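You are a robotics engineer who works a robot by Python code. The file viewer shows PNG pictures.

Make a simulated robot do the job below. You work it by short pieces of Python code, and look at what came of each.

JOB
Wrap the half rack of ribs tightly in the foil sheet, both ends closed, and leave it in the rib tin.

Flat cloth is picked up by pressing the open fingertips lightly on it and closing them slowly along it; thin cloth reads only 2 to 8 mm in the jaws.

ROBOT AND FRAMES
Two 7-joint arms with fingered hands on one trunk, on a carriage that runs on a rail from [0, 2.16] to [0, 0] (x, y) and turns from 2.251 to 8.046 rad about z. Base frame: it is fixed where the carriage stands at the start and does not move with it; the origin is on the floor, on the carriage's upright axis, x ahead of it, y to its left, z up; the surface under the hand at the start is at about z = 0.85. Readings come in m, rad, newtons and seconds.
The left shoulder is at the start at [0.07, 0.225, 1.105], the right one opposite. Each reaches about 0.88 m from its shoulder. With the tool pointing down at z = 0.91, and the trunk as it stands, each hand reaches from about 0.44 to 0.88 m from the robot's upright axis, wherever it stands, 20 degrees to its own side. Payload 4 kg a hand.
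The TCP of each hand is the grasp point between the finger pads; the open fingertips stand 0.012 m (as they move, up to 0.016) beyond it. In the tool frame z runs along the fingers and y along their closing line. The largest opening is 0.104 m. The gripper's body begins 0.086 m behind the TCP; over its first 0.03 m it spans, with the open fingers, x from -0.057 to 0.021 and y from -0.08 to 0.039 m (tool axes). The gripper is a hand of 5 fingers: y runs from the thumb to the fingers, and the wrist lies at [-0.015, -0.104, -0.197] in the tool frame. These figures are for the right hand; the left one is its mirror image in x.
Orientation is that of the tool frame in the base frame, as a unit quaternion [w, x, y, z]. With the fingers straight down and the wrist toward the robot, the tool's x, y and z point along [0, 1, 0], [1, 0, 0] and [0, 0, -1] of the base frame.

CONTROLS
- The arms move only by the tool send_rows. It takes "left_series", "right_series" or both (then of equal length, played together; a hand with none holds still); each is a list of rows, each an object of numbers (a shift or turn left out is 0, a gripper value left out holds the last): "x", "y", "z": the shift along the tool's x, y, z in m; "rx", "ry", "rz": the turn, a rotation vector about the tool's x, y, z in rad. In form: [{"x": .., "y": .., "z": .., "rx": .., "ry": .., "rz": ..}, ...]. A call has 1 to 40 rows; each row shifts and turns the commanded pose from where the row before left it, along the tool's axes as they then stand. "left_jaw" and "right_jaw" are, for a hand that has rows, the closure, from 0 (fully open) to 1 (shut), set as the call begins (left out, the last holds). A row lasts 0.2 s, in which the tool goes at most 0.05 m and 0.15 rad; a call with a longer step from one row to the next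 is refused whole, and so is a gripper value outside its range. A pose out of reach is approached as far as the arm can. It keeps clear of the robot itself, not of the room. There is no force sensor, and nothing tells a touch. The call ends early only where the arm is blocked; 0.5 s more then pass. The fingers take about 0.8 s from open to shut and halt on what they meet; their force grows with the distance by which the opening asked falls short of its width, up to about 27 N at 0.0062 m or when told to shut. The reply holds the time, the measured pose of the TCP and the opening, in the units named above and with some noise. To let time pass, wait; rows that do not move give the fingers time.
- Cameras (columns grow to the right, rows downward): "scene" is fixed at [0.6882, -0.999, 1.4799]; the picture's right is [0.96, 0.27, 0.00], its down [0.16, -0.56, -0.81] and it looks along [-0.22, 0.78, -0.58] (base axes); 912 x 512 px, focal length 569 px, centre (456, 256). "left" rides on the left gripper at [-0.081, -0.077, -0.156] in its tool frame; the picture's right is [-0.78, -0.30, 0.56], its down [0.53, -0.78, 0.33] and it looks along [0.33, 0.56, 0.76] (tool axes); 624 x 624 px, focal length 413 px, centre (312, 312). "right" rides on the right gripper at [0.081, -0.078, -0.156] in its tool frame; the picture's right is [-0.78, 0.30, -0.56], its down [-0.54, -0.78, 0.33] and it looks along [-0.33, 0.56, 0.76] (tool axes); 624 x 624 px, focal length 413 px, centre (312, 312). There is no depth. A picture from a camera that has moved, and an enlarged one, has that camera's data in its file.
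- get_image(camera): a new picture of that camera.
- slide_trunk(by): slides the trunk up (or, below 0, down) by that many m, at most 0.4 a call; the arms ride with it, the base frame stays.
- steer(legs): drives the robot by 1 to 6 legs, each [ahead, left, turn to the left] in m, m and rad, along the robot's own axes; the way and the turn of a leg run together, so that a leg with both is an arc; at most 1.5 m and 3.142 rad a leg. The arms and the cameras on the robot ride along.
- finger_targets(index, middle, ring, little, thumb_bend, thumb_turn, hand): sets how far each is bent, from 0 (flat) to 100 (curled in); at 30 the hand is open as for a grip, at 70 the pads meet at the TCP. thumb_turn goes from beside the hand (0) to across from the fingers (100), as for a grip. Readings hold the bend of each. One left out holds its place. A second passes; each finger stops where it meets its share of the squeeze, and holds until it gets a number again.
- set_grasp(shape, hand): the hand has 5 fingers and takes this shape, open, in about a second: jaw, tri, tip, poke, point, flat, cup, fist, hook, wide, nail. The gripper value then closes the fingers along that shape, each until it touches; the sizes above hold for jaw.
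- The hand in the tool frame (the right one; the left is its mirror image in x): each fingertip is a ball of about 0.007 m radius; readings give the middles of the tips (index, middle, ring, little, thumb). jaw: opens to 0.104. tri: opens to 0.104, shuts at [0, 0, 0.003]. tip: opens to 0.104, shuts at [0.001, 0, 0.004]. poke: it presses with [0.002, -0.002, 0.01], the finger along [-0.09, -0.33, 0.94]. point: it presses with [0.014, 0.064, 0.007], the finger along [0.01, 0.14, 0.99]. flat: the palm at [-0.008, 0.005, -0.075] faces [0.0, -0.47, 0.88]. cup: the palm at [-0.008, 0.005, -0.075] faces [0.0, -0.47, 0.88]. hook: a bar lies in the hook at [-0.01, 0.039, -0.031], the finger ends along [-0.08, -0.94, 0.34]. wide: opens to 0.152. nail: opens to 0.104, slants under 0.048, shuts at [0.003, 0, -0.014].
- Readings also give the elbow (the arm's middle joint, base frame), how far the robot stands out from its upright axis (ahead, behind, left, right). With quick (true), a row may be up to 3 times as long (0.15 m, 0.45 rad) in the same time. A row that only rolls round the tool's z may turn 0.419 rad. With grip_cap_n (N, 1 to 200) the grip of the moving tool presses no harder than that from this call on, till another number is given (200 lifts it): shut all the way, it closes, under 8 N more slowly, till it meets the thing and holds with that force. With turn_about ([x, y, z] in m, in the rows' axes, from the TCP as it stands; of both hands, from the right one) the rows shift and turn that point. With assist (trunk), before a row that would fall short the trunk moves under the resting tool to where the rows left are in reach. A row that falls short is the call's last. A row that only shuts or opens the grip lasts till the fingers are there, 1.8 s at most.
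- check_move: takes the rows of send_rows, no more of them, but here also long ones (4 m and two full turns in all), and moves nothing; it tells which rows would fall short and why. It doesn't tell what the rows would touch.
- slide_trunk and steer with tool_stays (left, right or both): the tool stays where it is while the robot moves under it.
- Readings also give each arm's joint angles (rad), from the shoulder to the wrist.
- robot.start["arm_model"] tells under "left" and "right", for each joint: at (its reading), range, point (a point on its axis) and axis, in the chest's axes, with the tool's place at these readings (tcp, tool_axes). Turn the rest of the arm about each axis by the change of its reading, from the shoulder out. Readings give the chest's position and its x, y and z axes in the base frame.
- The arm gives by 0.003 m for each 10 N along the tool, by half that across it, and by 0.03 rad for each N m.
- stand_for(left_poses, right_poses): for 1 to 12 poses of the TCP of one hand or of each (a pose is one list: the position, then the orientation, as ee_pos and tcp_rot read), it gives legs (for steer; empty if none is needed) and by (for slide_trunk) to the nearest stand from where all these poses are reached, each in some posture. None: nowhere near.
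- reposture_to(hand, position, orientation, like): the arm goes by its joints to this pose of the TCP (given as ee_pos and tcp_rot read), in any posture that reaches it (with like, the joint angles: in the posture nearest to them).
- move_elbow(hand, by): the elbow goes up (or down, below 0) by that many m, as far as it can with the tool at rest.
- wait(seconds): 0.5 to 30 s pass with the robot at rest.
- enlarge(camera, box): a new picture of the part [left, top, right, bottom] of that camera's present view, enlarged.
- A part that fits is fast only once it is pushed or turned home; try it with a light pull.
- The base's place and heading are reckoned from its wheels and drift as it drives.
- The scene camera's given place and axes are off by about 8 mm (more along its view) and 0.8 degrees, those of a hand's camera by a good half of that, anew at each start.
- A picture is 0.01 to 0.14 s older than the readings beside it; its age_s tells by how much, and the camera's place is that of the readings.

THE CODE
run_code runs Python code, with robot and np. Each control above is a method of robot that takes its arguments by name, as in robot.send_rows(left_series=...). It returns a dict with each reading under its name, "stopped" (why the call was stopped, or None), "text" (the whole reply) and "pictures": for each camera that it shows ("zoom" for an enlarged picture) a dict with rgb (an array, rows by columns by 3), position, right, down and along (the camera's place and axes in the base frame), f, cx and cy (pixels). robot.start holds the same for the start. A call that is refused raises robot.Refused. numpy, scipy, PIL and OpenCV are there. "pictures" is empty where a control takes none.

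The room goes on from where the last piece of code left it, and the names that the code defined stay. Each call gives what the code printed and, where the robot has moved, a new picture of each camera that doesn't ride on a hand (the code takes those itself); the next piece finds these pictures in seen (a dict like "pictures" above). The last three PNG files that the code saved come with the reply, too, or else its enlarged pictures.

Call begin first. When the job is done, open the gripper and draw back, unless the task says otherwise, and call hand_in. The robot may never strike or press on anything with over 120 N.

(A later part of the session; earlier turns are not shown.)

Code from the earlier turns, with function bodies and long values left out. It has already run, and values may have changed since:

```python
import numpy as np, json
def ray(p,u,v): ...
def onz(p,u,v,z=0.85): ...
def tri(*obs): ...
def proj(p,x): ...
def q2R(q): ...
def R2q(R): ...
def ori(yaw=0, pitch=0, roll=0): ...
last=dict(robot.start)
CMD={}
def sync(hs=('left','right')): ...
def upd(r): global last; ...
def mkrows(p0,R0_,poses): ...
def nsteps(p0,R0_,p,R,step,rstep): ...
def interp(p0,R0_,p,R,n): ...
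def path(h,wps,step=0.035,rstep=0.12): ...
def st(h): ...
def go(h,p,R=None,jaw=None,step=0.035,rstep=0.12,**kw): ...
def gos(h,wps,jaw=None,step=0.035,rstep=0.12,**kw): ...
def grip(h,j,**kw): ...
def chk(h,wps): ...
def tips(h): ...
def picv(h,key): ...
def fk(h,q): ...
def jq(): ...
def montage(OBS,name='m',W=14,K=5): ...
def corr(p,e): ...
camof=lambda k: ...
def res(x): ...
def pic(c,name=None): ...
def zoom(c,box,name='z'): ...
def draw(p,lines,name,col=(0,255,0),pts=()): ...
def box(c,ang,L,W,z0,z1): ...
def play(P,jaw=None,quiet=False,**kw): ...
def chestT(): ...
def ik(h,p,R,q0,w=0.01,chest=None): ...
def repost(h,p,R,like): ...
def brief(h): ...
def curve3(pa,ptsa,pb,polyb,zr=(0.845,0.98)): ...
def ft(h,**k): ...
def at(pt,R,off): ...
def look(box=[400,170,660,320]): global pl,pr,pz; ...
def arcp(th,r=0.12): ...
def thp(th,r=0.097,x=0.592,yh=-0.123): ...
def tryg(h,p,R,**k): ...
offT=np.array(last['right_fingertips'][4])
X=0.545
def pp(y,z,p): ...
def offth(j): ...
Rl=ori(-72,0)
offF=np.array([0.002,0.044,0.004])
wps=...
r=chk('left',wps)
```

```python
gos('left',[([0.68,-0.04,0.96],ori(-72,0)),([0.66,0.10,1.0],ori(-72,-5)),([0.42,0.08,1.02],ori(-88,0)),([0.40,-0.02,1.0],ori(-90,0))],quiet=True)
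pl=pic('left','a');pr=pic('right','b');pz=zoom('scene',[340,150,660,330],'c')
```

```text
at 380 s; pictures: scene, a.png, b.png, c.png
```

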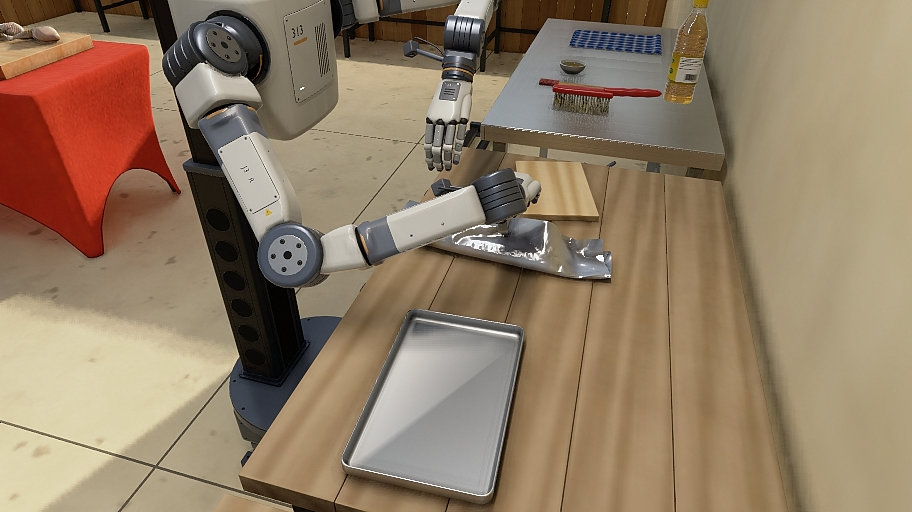

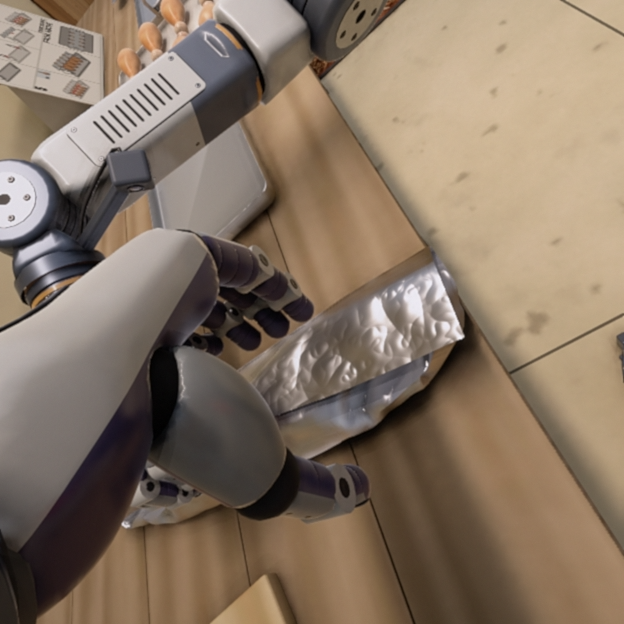

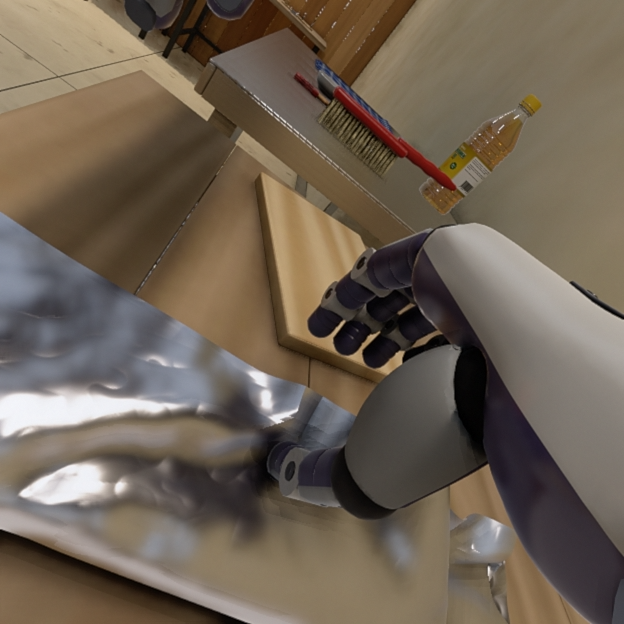

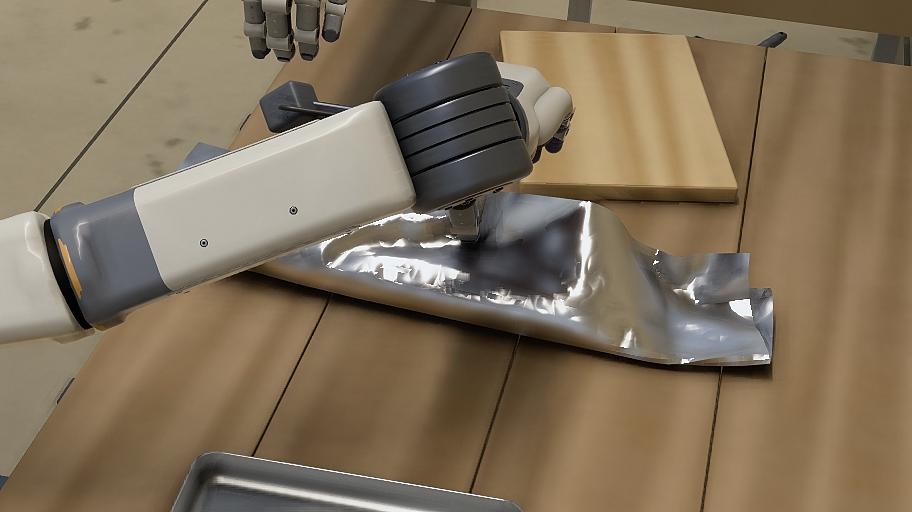

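```python
print(tri((pl,465,338),(pz,200,143)),[onz(pl,*uv,0.865) for uv in [(430,249),(350,293),(432,385),(372,428)]])
Rl=ori(-90,0)
wps=[([0.382,-0.098,0.95],Rl),([0.382,-0.096,0.90],Rl),([0.382,-0.094,0.868],Rl)]
r=chk('left',wps)
if 'every row' in r['text']:
    go('left',*wps[0],jaw=0.62,quiet=True)
    gos('left',wps[1:],step=0.01,quiet=True);brief('left')
    pl=pic('left','a');upd(robot.wait(seconds=1))
    go('left',[0.382,-0.094,0.90],Rl,step=0.012,quiet=True)
    pl=pic('left','b');pr=pic('right','c')
```

```text
(array([ 0.3374, -0.0472,  0.9004]), [0.0, 0.0]) [array([ 0.3276, -0.1415,  0.865 ]), array([ 0.404 , -0.1505,  0.865 ]), array([ 0.377 , -0.0433,  0.865 ]), array([ 0.4323, -0.0365,  0.865 ])]
every row is in reach
left fingertips at the last pose, as now bent (base frame): [[0.375, -0.138, 0.861], [0.392, -0.139, 0.861], [0.408, -0.139, 0.866], [0.423, -0.139, 0.879], [0.381, -0.05, 0.862]]
cmd [ 0.382 -0.094  0.868] err [-0.0009 -0.0016 -0.0018] rot [-0.2  0.6 -0.1] w 0.0403 tipz [0.8623 0.862  0.8665 0.8791 0.8623] [55.0, 55.0, 55.0, 55.0, 54.0, 100.0]
at 386 s; pictures: scene, a.png, b.png, c.png
```

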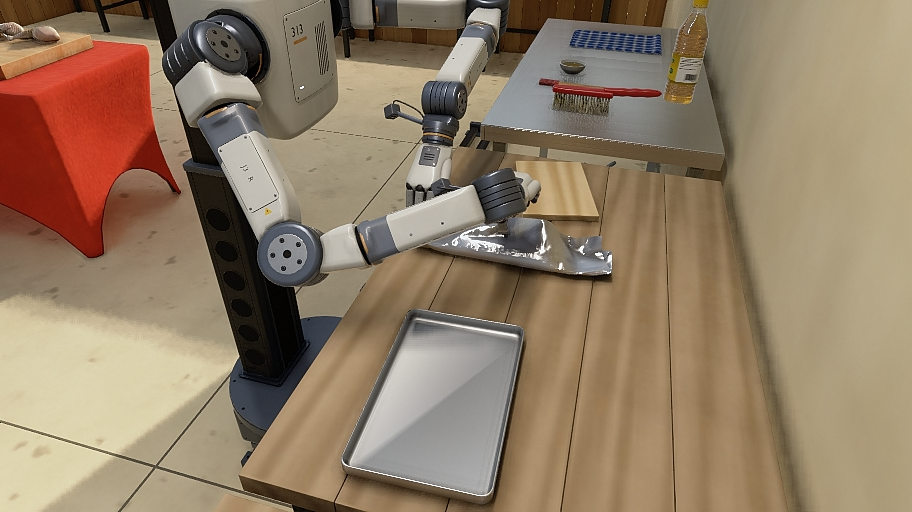

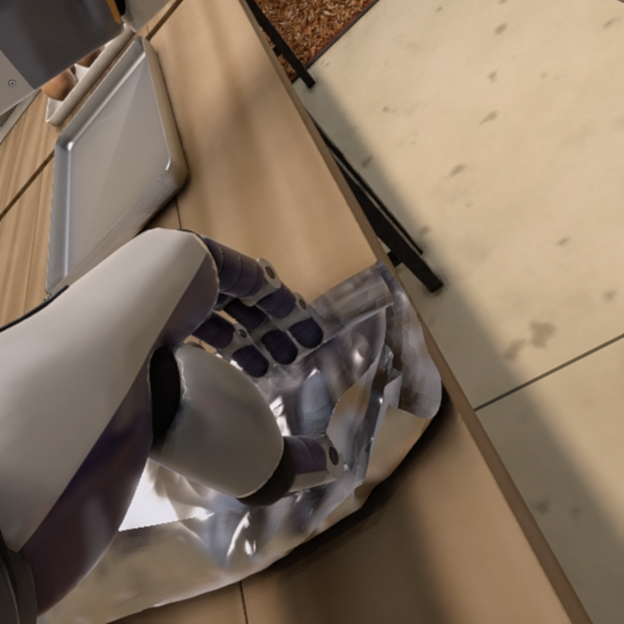

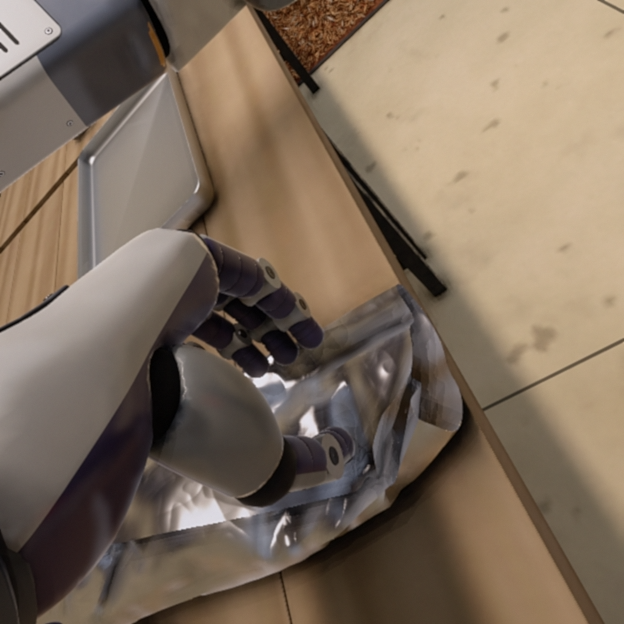

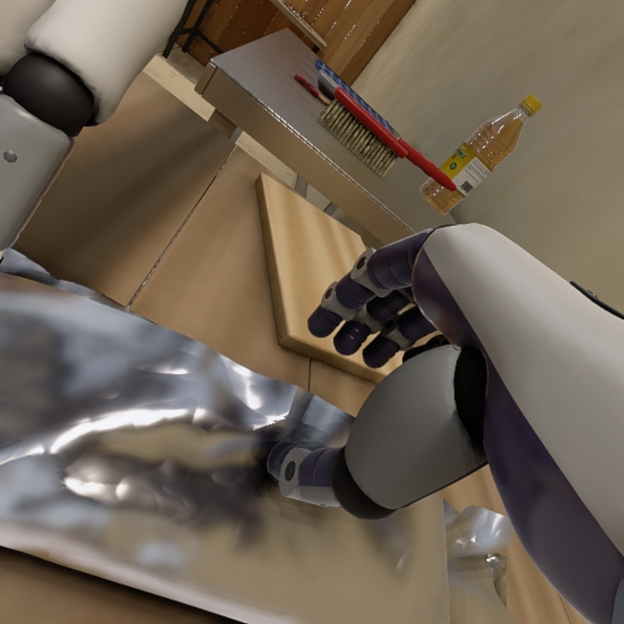

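```python
gos('left',[([0.385,-0.085,0.95],Rl),([0.50,0.10,1.02],ori(-85,0))],quiet=True)
go('right',*at([X,-0.10,0.935],ori(89,-24),offT),step=0.01,quiet=True)
pz=zoom('scene',[340,150,660,330],'a')
gos('right',[at([X,-0.12,0.97],ori(89,-24),offT),([0.46,-0.33,1.05],ori(65,0))],quiet=True)
go('left',[0.56,0.02,1.05],ori(-92,8),quiet=True)
pl=pic('left','a');pr=pic('right','b');pz=zoom('scene',[370,160,650,320],'c')
```

```text
at 393 s; pictures: scene, a.png, b.png, c.png
```

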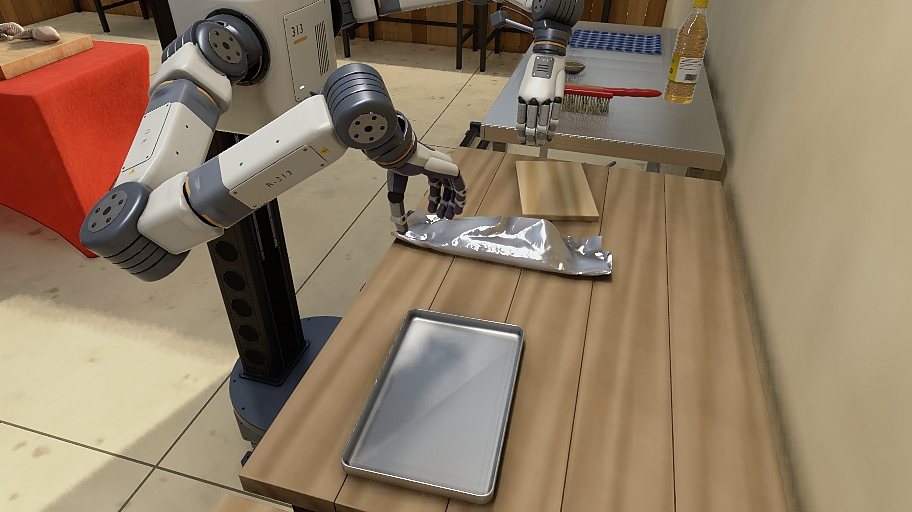

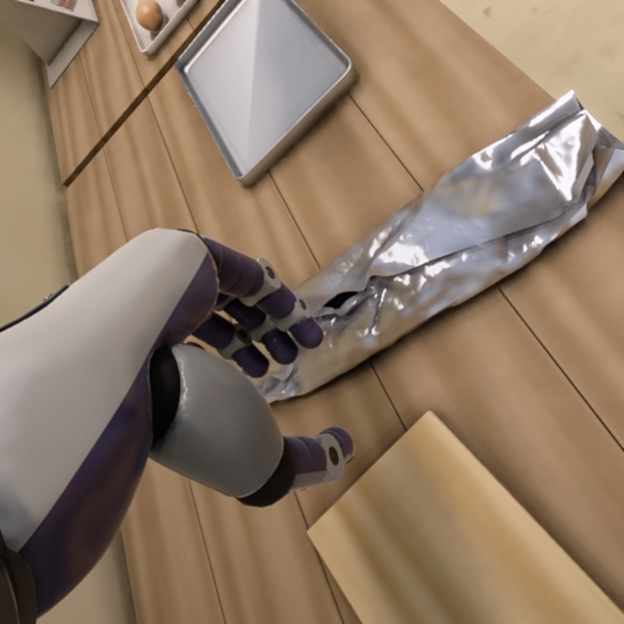

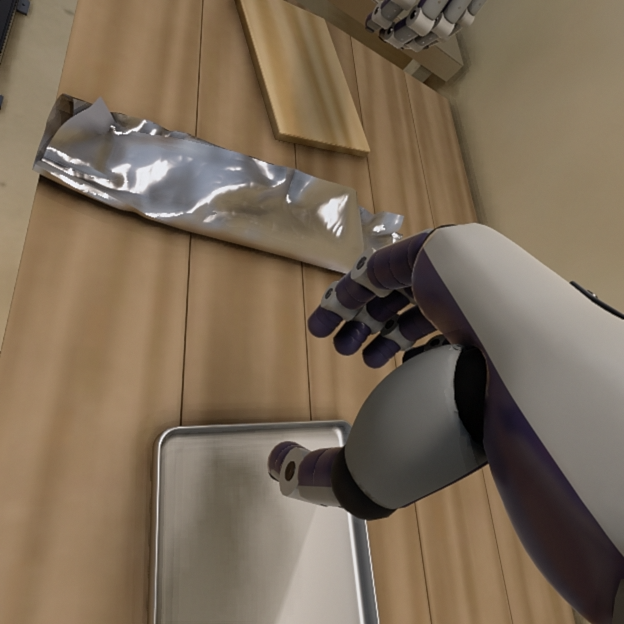

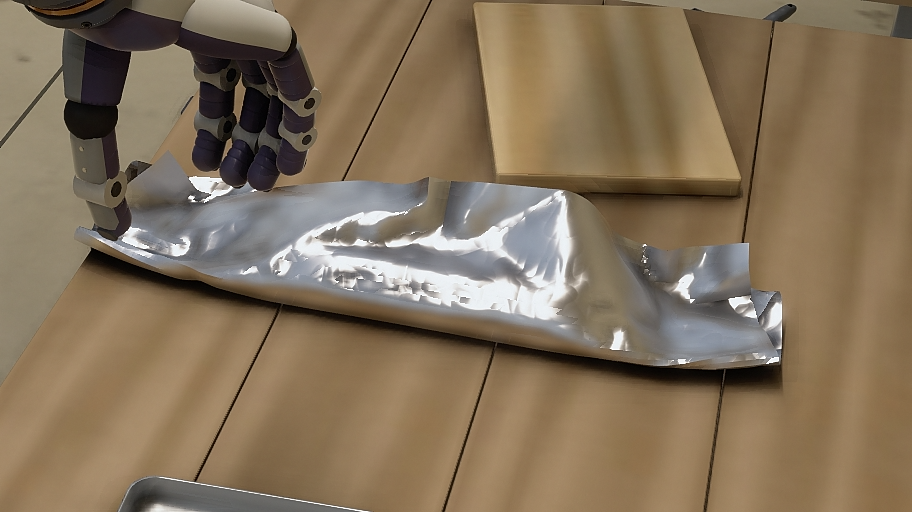

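```python
plA=pl
go('left',[0.68,-0.02,0.98],ori(-72,-5),jaw=0.1,quiet=True)
plB=pic('left','a');zB=zoom('left',[300,160,624,484],'b')
curve3(plA,[(325,303),(345,291),(370,277),(400,273),(450,255),(520,232),(565,215)],pz,[(165,153),(190,180),(270,188),(350,180),(430,177),(500,183),(565,190),(585,200),(620,236),(660,247),(748,243)],(0.87,0.96))
```

```text
(325, 303) [ 0.5782 -0.0823  0.923 ] 0.0
(345, 291) [ 0.5586 -0.0814  0.921 ] 0.0
(370, 277) [ 0.5353 -0.0798  0.918 ] 0.4
(400, 273) [ 0.5145 -0.0714  0.909 ] 0.1
(450, 255) [ 0.4757 -0.0649  0.8965] 0.1
(520, 232) [ 0.4239 -0.0557  0.877 ] 0.3
(565, 215) [ 0.3919 -0.0491  0.871 ] 0.0
at 395 s; pictures: scene, a.png, b.png
```

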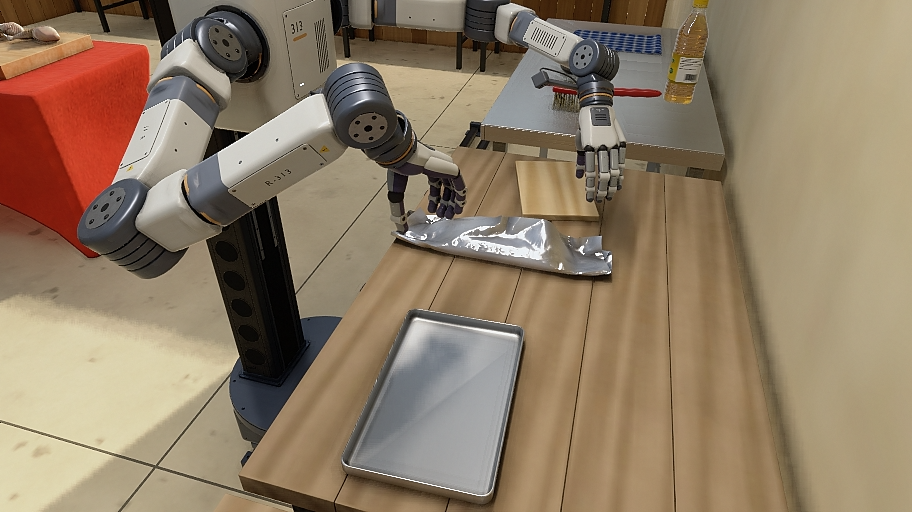

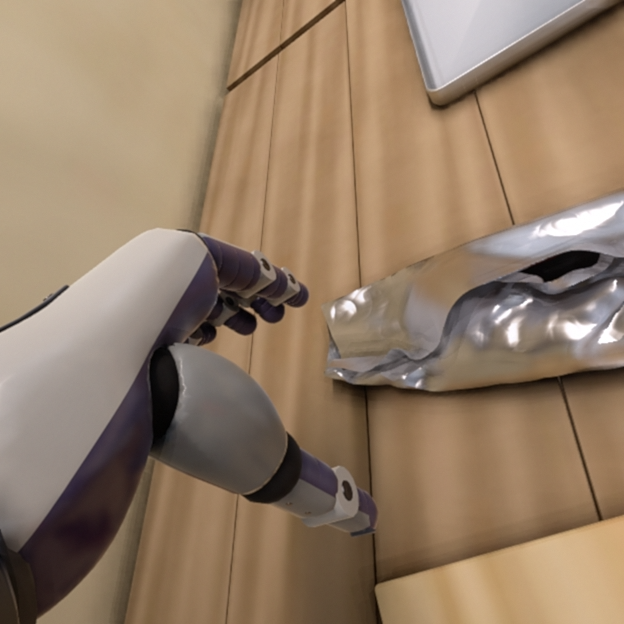

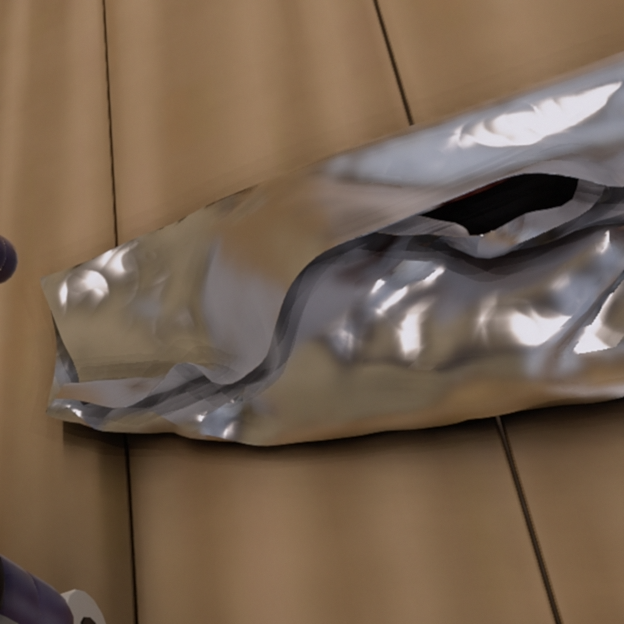

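```python
grip('left',0.5);offF=np.array([0.002,0.033,0.004]);Rt=ori(-88,-24)
wps=[at([0.58,-0.10,0.96],Rt,offF),at([0.58,-0.102,0.925],Rt,offF),at([0.58,-0.098,0.899],Rt,offF)]
go('left',*wps[0],quiet=True);gos('left',wps[1:],step=0.007,quiet=True);brief('left');print(tips('left'))
pl=pic('left','a');pr=pic('right','b');pz=zoom('scene',[400,170,640,305],'c')
```

```text
left t 396.3 pos [ 0.6777 -0.021   0.9768] err [-0.0023 -0.001  -0.0032] roterr [-0.5  0.4  0.1] w 0.0504 bend [50.0, 50.0, 50.0, 50.0, 53.0, 100.0] stop None
cmd [ 0.5769 -0.0663  0.8892] err [ 0.0004 -0.0011 -0.0015] rot [-0.   0.4  0.1] w 0.0513 tipz [0.8974 0.8974 0.9018 0.9149 0.8718] [50.0, 50.0, 50.0, 50.0, 52.0, 100.0]
[[ 0.5724 -0.0991  0.8974]
 [ 0.5895 -0.0993  0.8974]
 [ 0.6055 -0.0972  0.9018]
 [ 0.6202 -0.0924  0.9149]
 [ 0.5759 -0.0387  0.8718]]
at 400 s; pictures: scene, a.png, b.png, c.png
```

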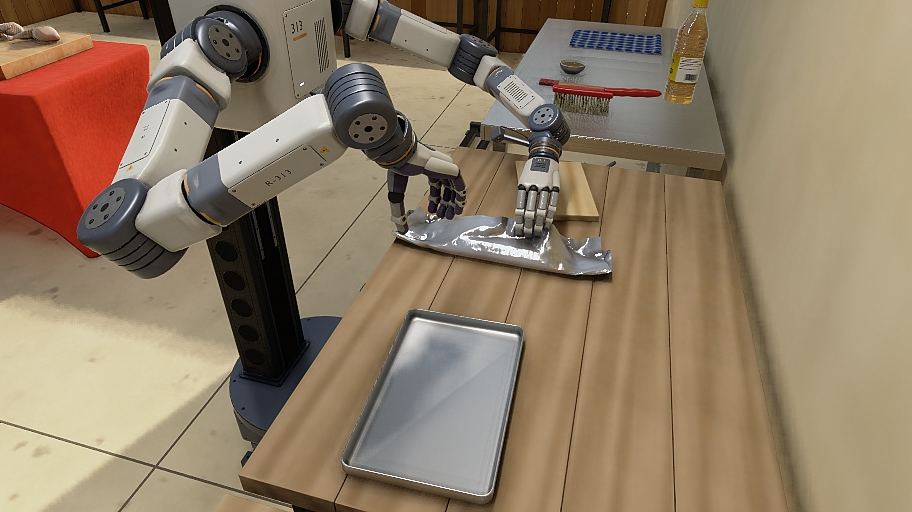

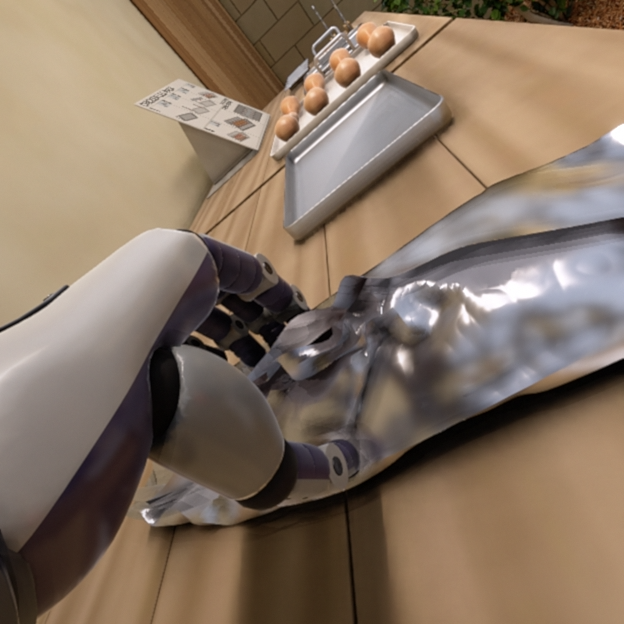

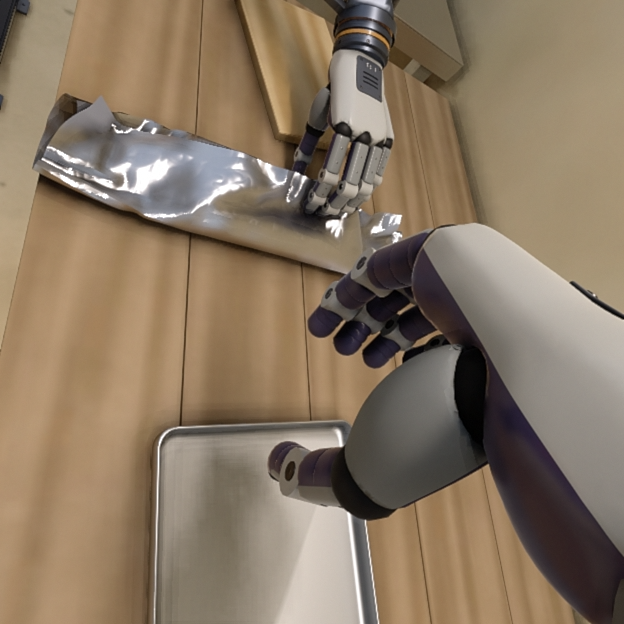

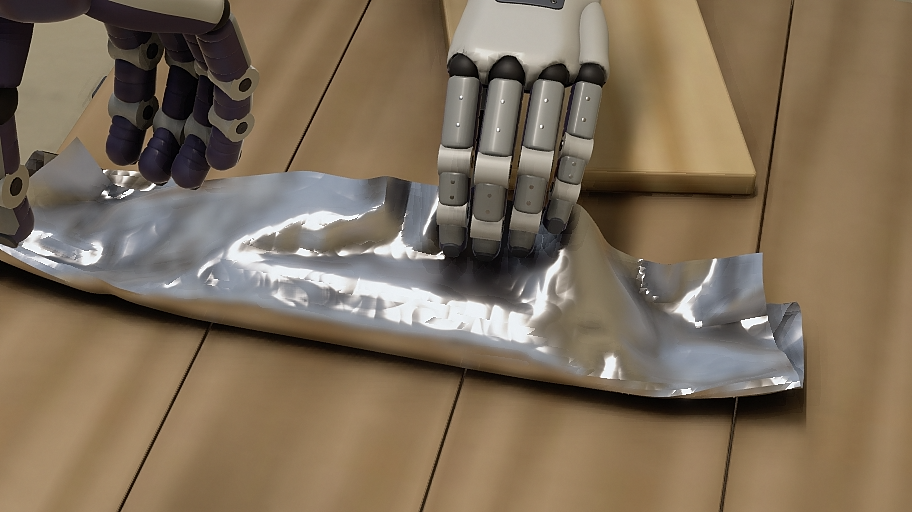

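```python
def offthL(j): return np.array([0,-(0.007+0.0535*(1-j)),0.003])
for j,p,y in [(0.58,-27,-0.041),(0.66,-31,-0.042),(0.73,-36,-0.043)]:
    gos('left',[at([0.577,y,0.8735],ori(-88,p),offthL(j))],jaw=j,rstep=0.09,step=0.01,quiet=True);print(tips('left')[[0,1,4]],last['left_bend'])
pl=pic('left','a');pr=pic('right','b');pz=zoom('scene',[400,170,640,305],'c')
```

```text
[[ 0.5734 -0.0949  0.8978]
 [ 0.59   -0.0949  0.9002]
 [ 0.5777 -0.0444  0.8747]] [53.0, 53.0, 55.0, 56.0, 54.0, 100.0]
[[ 0.5704 -0.0859  0.8965]
 [ 0.5867 -0.0859  0.8964]
 [ 0.576  -0.0448  0.8743]] [57.0, 57.0, 60.0, 60.0, 57.0, 100.0]
[[ 0.5706 -0.078   0.8966]
 [ 0.5876 -0.0782  0.8968]
 [ 0.5756 -0.0456  0.8746]] [60.0, 59.0, 62.0, 63.0, 60.0, 100.0]
at 404 s; pictures: scene, a.png, b.png, c.png
```

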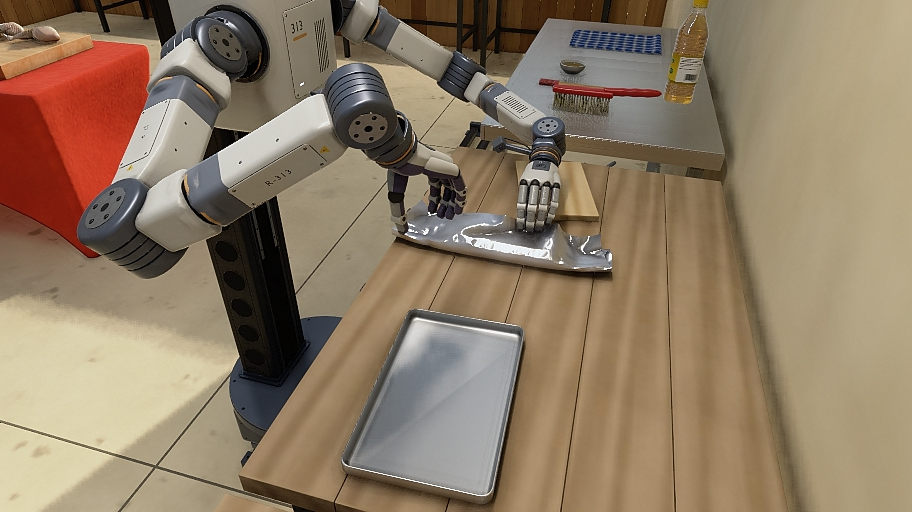

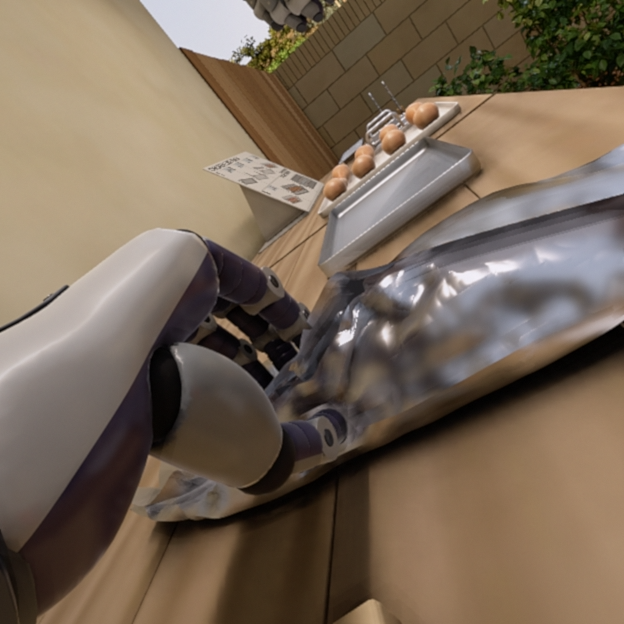

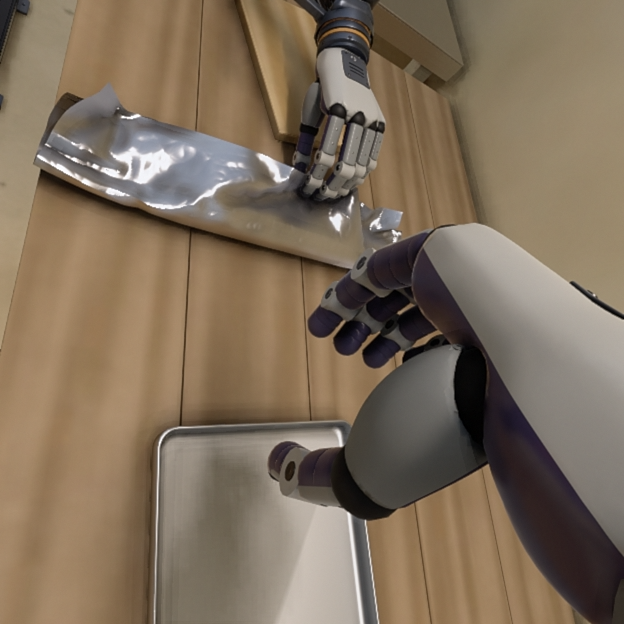

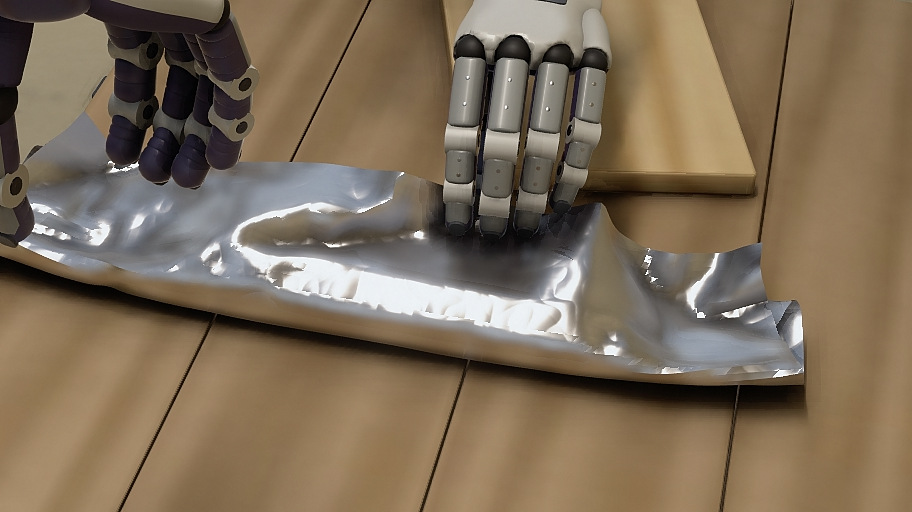

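```python
p0,R0_=CMD['left']
go('left',p0+[0,0,-0.003],R0_,quiet=True);brief('left')
upd(robot.wait(seconds=1))
go('left',p0+[0,0.006,0.028],R0_,step=0.008,quiet=True)
pl=pic('left','a')
gos('left',[(p0+[0,0.02,0.06],R0_),([0.66,0.0,0.97],ori(-80,-10))],quiet=True)
grip('left',0.1)
plB=pic('left','b');pz=zoom('scene',[400,170,640,305],'c')
```

```text
cmd [ 0.5775 -0.0586  0.8855] err [ 0.0005 -0.0012 -0.0011] rot [-0.3  0.4  0.2] w 0.0237 tipz [0.892  0.892  0.8925 0.9038 0.8697] [60.0, 61.0, 65.0, 66.0, 61.0, 100.0]
left t 413.0 pos [ 0.6585 -0.0017  0.9708] err [-0.0015 -0.0017  0.0008] roterr [-0.2  0.4  0. ] w 0.0953 bend [33.0, 34.0, 34.0, 36.0, 33.0, 98.0] stop None
at 413 s; pictures: scene, a.png, b.png, c.png
```

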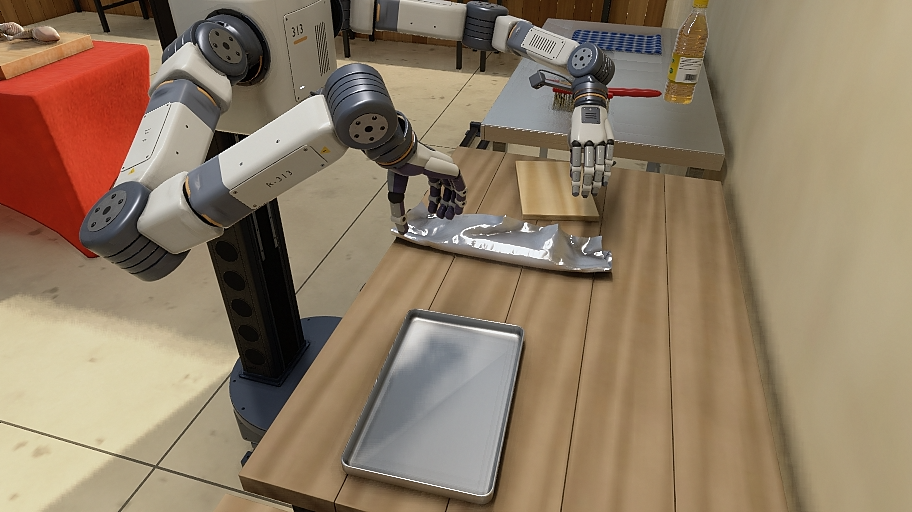

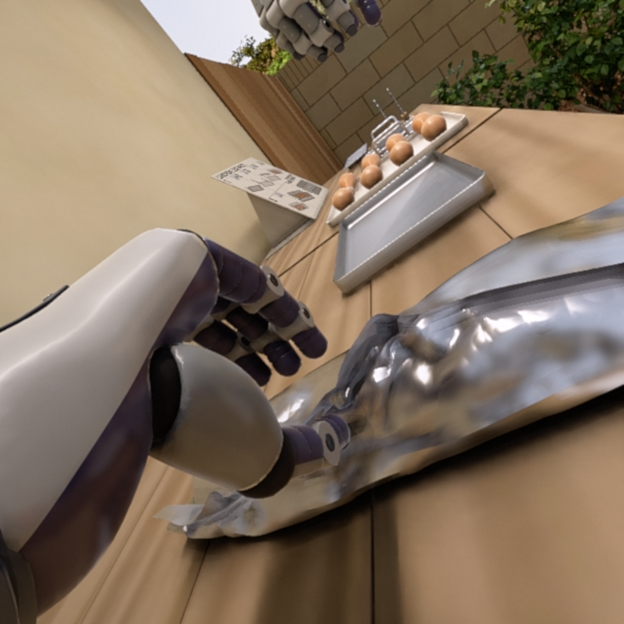

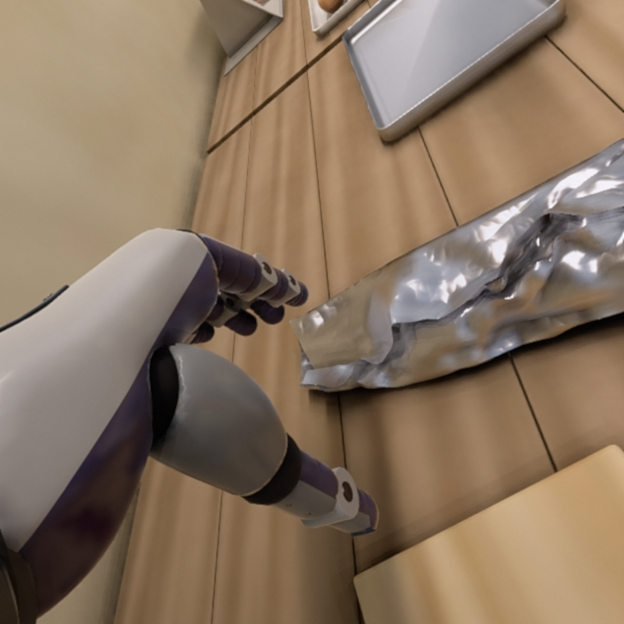

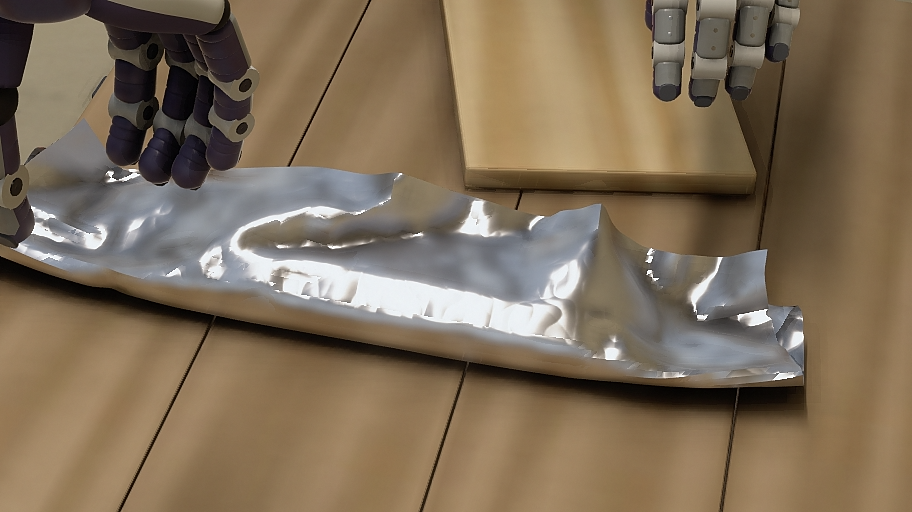

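```python
print([onz(plB,*uv,0.862) for uv in [(400,387),(510,349),(620,315)]],[onz(pz,*uv,0.862) for uv in [(100,285),(213,315),(467,361),(640,384),(800,384)]])
def tighten(x,seq,yaw=-88):
    j,p,y,z=seq[0]
    go('left',*at([x,y+0.003,0.94],ori(yaw,p),offthL(j)),jaw=j,quiet=True)
    go('left',*at([x,y,z],ori(yaw,p),offthL(j)),step=0.008,quiet=True);print(tips('left')[[0,1,4]],last['left_bend'])
    for j,p,y,z in seq[1:]:
        gos('left',[at([x,y,z],ori(yaw,p),offthL(j))],jaw=j,rstep=0.09,step=0.01,quiet=True);print(tips('left')[[0,1,4]],last['left_bend'])
tighten(0.497,[(0.4,-19,-0.025,0.873),(0.54,-23,-0.038,0.874),(0.65,-28,-0.042,0.874),(0.72,-33,-0.043,0.873)])
pl=pic('left','a');pr=pic('right','b')
p0,R0_=CMD['left']
go('left',p0+[0,0.006,0.03],R0_,step=0.008,quiet=True)
pl=pic('left','c')
```

```text
[array([ 0.6626, -0.0435,  0.862 ]), array([ 0.5873, -0.0422,  0.862 ]), array([ 0.5293, -0.039 ,  0.862 ])] [array([ 0.4007, -0.1382,  0.862 ]), array([ 0.4628, -0.1473,  0.862 ]), array([ 0.5911, -0.1495,  0.862 ]), array([ 0.6738, -0.1444,  0.862 ]), array([ 0.7475, -0.1226,  0.862 ])]
[[ 0.4942 -0.0992  0.8961]
 [ 0.5102 -0.0991  0.8968]
 [ 0.4982 -0.0256  0.8721]] [46.0, 46.0, 46.0, 46.0, 46.0, 99.0]
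[[ 0.4935 -0.0995  0.8961]
 [ 0.5096 -0.0978  0.8958]
 [ 0.497  -0.0355  0.8707]] [50.0, 51.0, 51.0, 52.0, 48.0, 100.0]
[[ 0.4926 -0.0874  0.8953]
 [ 0.5101 -0.0873  0.8968]
 [ 0.4977 -0.0423  0.8738]] [56.0, 56.0, 58.0, 59.0, 55.0, 100.0]
[[ 0.4937 -0.0804  0.8948]
 [ 0.5108 -0.0787  0.8947]
 [ 0.4971 -0.0447  0.8731]] [60.0, 59.0, 62.0, 63.0, 59.0, 100.0]
at 421 s; pictures: scene, a.png, b.png, c.png
```

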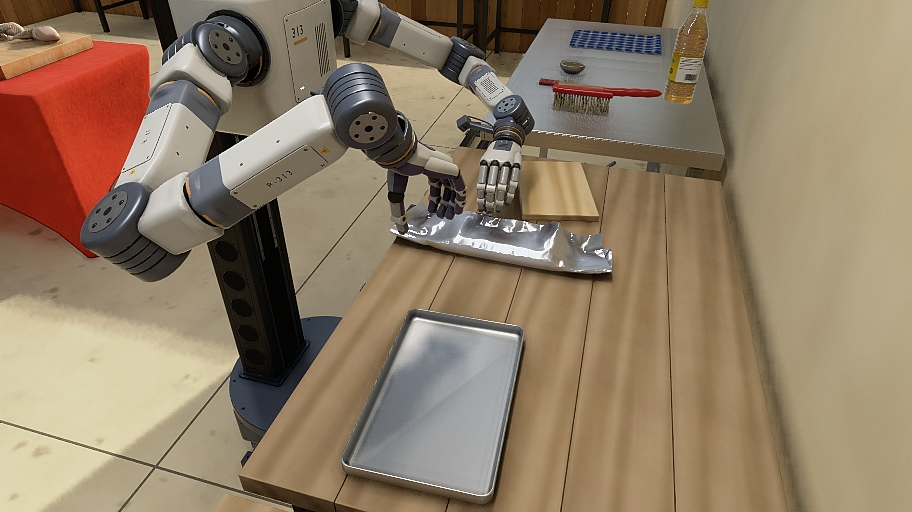

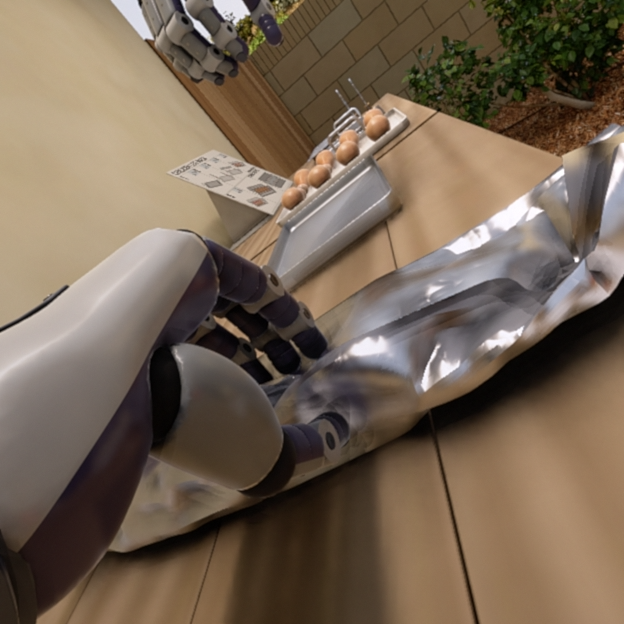

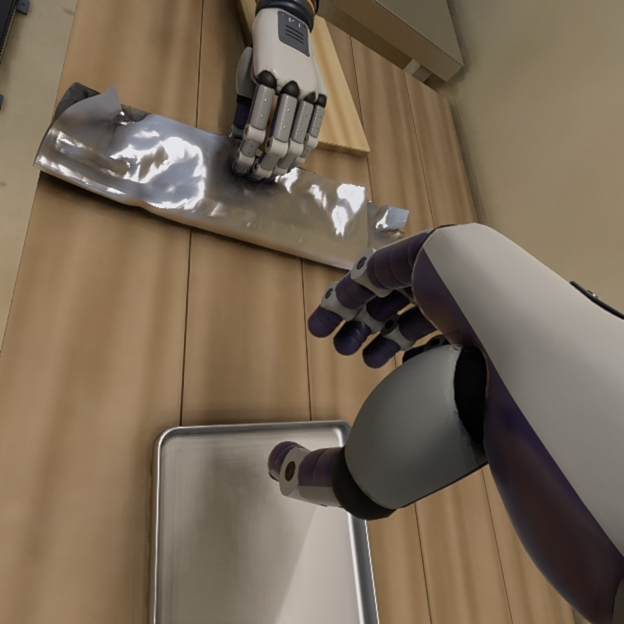

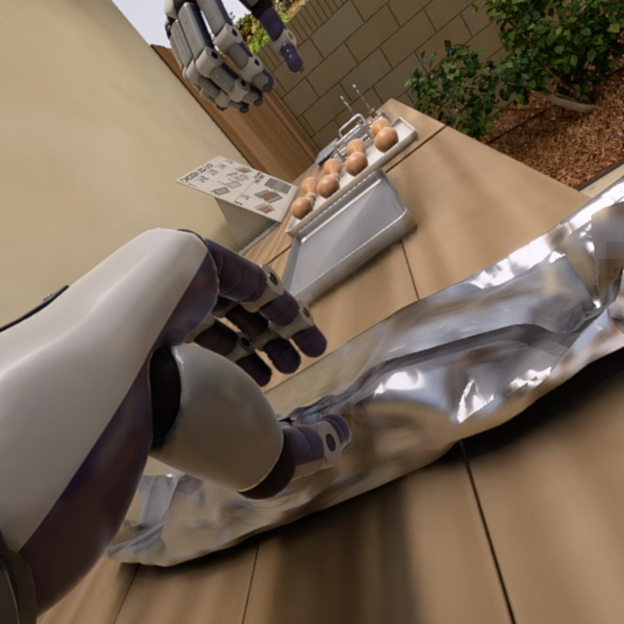

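```python
p0,R0_=CMD['left']
go('left',p0+[0,0.01,0.035],R0_,quiet=True)
tighten(0.612,[(0.46,-21,-0.030,0.873),(0.58,-25,-0.040,0.873),(0.68,-31,-0.043,0.872)],yaw=-86)
pl=pic('left','a')
p0,R0_=CMD['left']
go('left',p0+[0,0.006,0.03],R0_,step=0.008,quiet=True)
pz=zoom('scene',[400,170,640,305],'b')
gos('left',[(p0+[0,0.02,0.07],R0_),([0.57,0.03,1.06],ori(-92,8))],quiet=True)
pl=pic('left','c')
```

```text
[[ 0.6104 -0.0957  0.897 ]
 [ 0.6268 -0.0951  0.8973]
 [ 0.6126 -0.0298  0.8725]] [48.0, 48.0, 48.0, 48.0, 50.0, 100.0]
[[ 0.6093 -0.0929  0.8966]
 [ 0.6274 -0.0932  0.8972]
 [ 0.6112 -0.0377  0.8718]] [52.0, 52.0, 54.0, 55.0, 53.0, 100.0]
[[ 0.6087 -0.0849  0.896 ]
 [ 0.6259 -0.0845  0.8951]
 [ 0.6114 -0.0457  0.8739]] [58.0, 57.0, 60.0, 61.0, 58.0, 100.0]
at 432 s; pictures: scene, a.png, b.png, c.png
```

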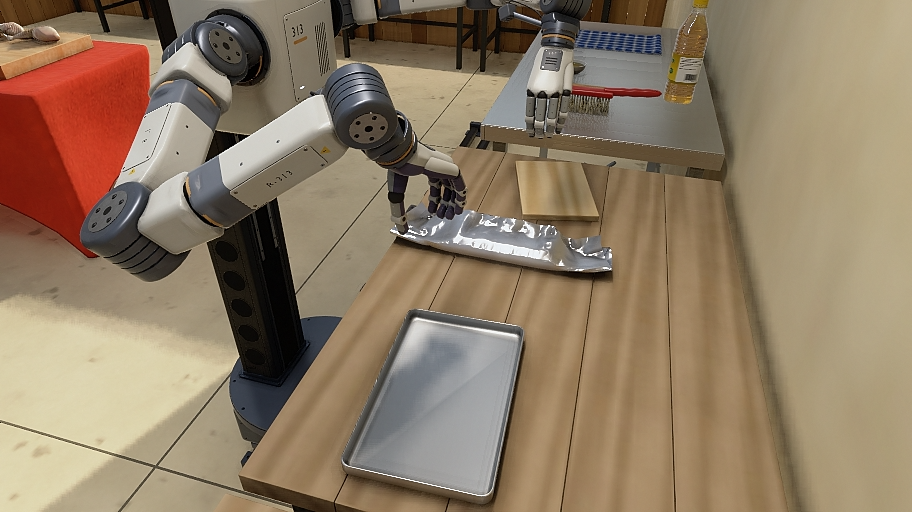

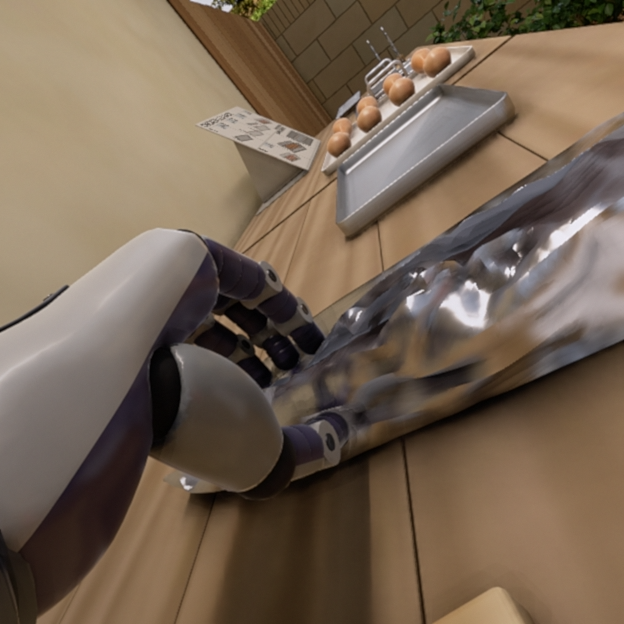

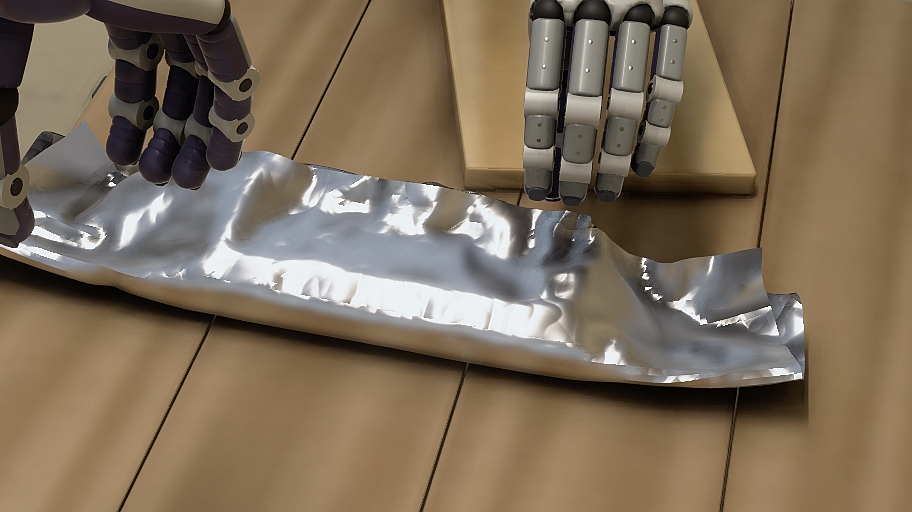

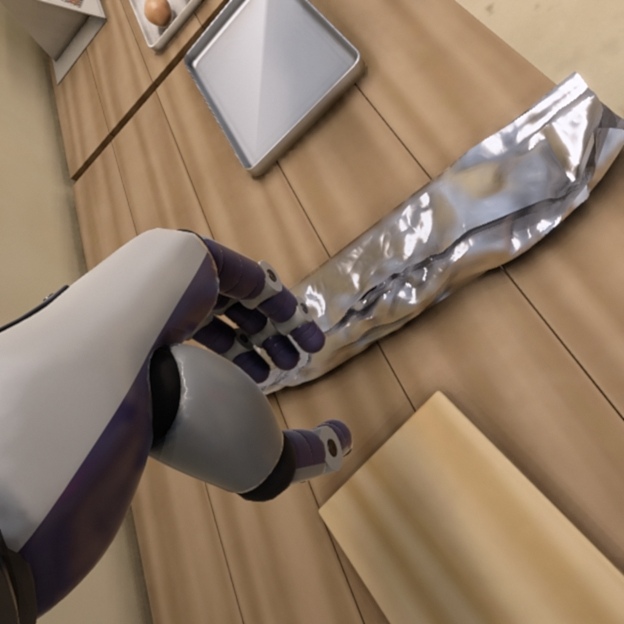

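```python
print([onz(pl,*uv,0.862) for uv in [(505,265),(440,302),(380,340),(430,179),(330,258)]])
upd(robot.set_grasp(shape='wide',hand='left'));print(last['left_fingertips'],last['left_grip_width'])
GP=np.array([0.541,-0.095,0.871])
r=chk('left',[(GP+[0,0,0.07],ori(-90)),(GP,ori(-90)),(GP+[0,0,0.05],ori(-90)),([0.455,-0.03,0.92],ori(0)),([0.455,-0.03,0.871],ori(0))])
go('left',GP+[0,0,0.06],ori(-90),quiet=True);go('left',GP,ori(-90),step=0.015);print(tips('left'))
pl=pic('left','a');pr=pic('right','b')
```

```text
[array([ 0.4576, -0.0379,  0.862 ]), array([ 0.5183, -0.0421,  0.862 ]), array([ 0.5833, -0.0433,  0.862 ]), array([ 0.4613, -0.1526,  0.862 ]), array([ 0.5869, -0.1512,  0.862 ])]
[[-0.0058, 0.081, -0.0143], [0.0112, 0.0789, -0.0096], [0.0269, 0.0783, -0.014], [0.0448, 0.0738, -0.0335], [0.0006, -0.0813, -0.012]] 0.1459
every row is in reach
left fingertips at the last pose, as now bent (base frame): [[0.537, -0.036, 0.883], [0.535, -0.019, 0.88], [0.535, -0.003, 0.884], [0.53, 0.015, 0.903], [0.373, -0.029, 0.881]]
left t 436.5 pos [ 0.5413 -0.0962  0.869 ] err [ 0.0003 -0.0012 -0.002 ] roterr [-0.2  0.5  0.1] w 0.1516 bend [14.0, 16.0, 13.0, 0.0, 0.0, 100.0] stop None
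[[ 0.5348 -0.1781  0.8833]
 [ 0.5518 -0.1799  0.8828]
 [ 0.5688 -0.1794  0.8864]
 [ 0.5856 -0.1729  0.9063]
 [ 0.5415 -0.0123  0.884 ]]
at 437 s; pictures: scene, a.png, b.png
```

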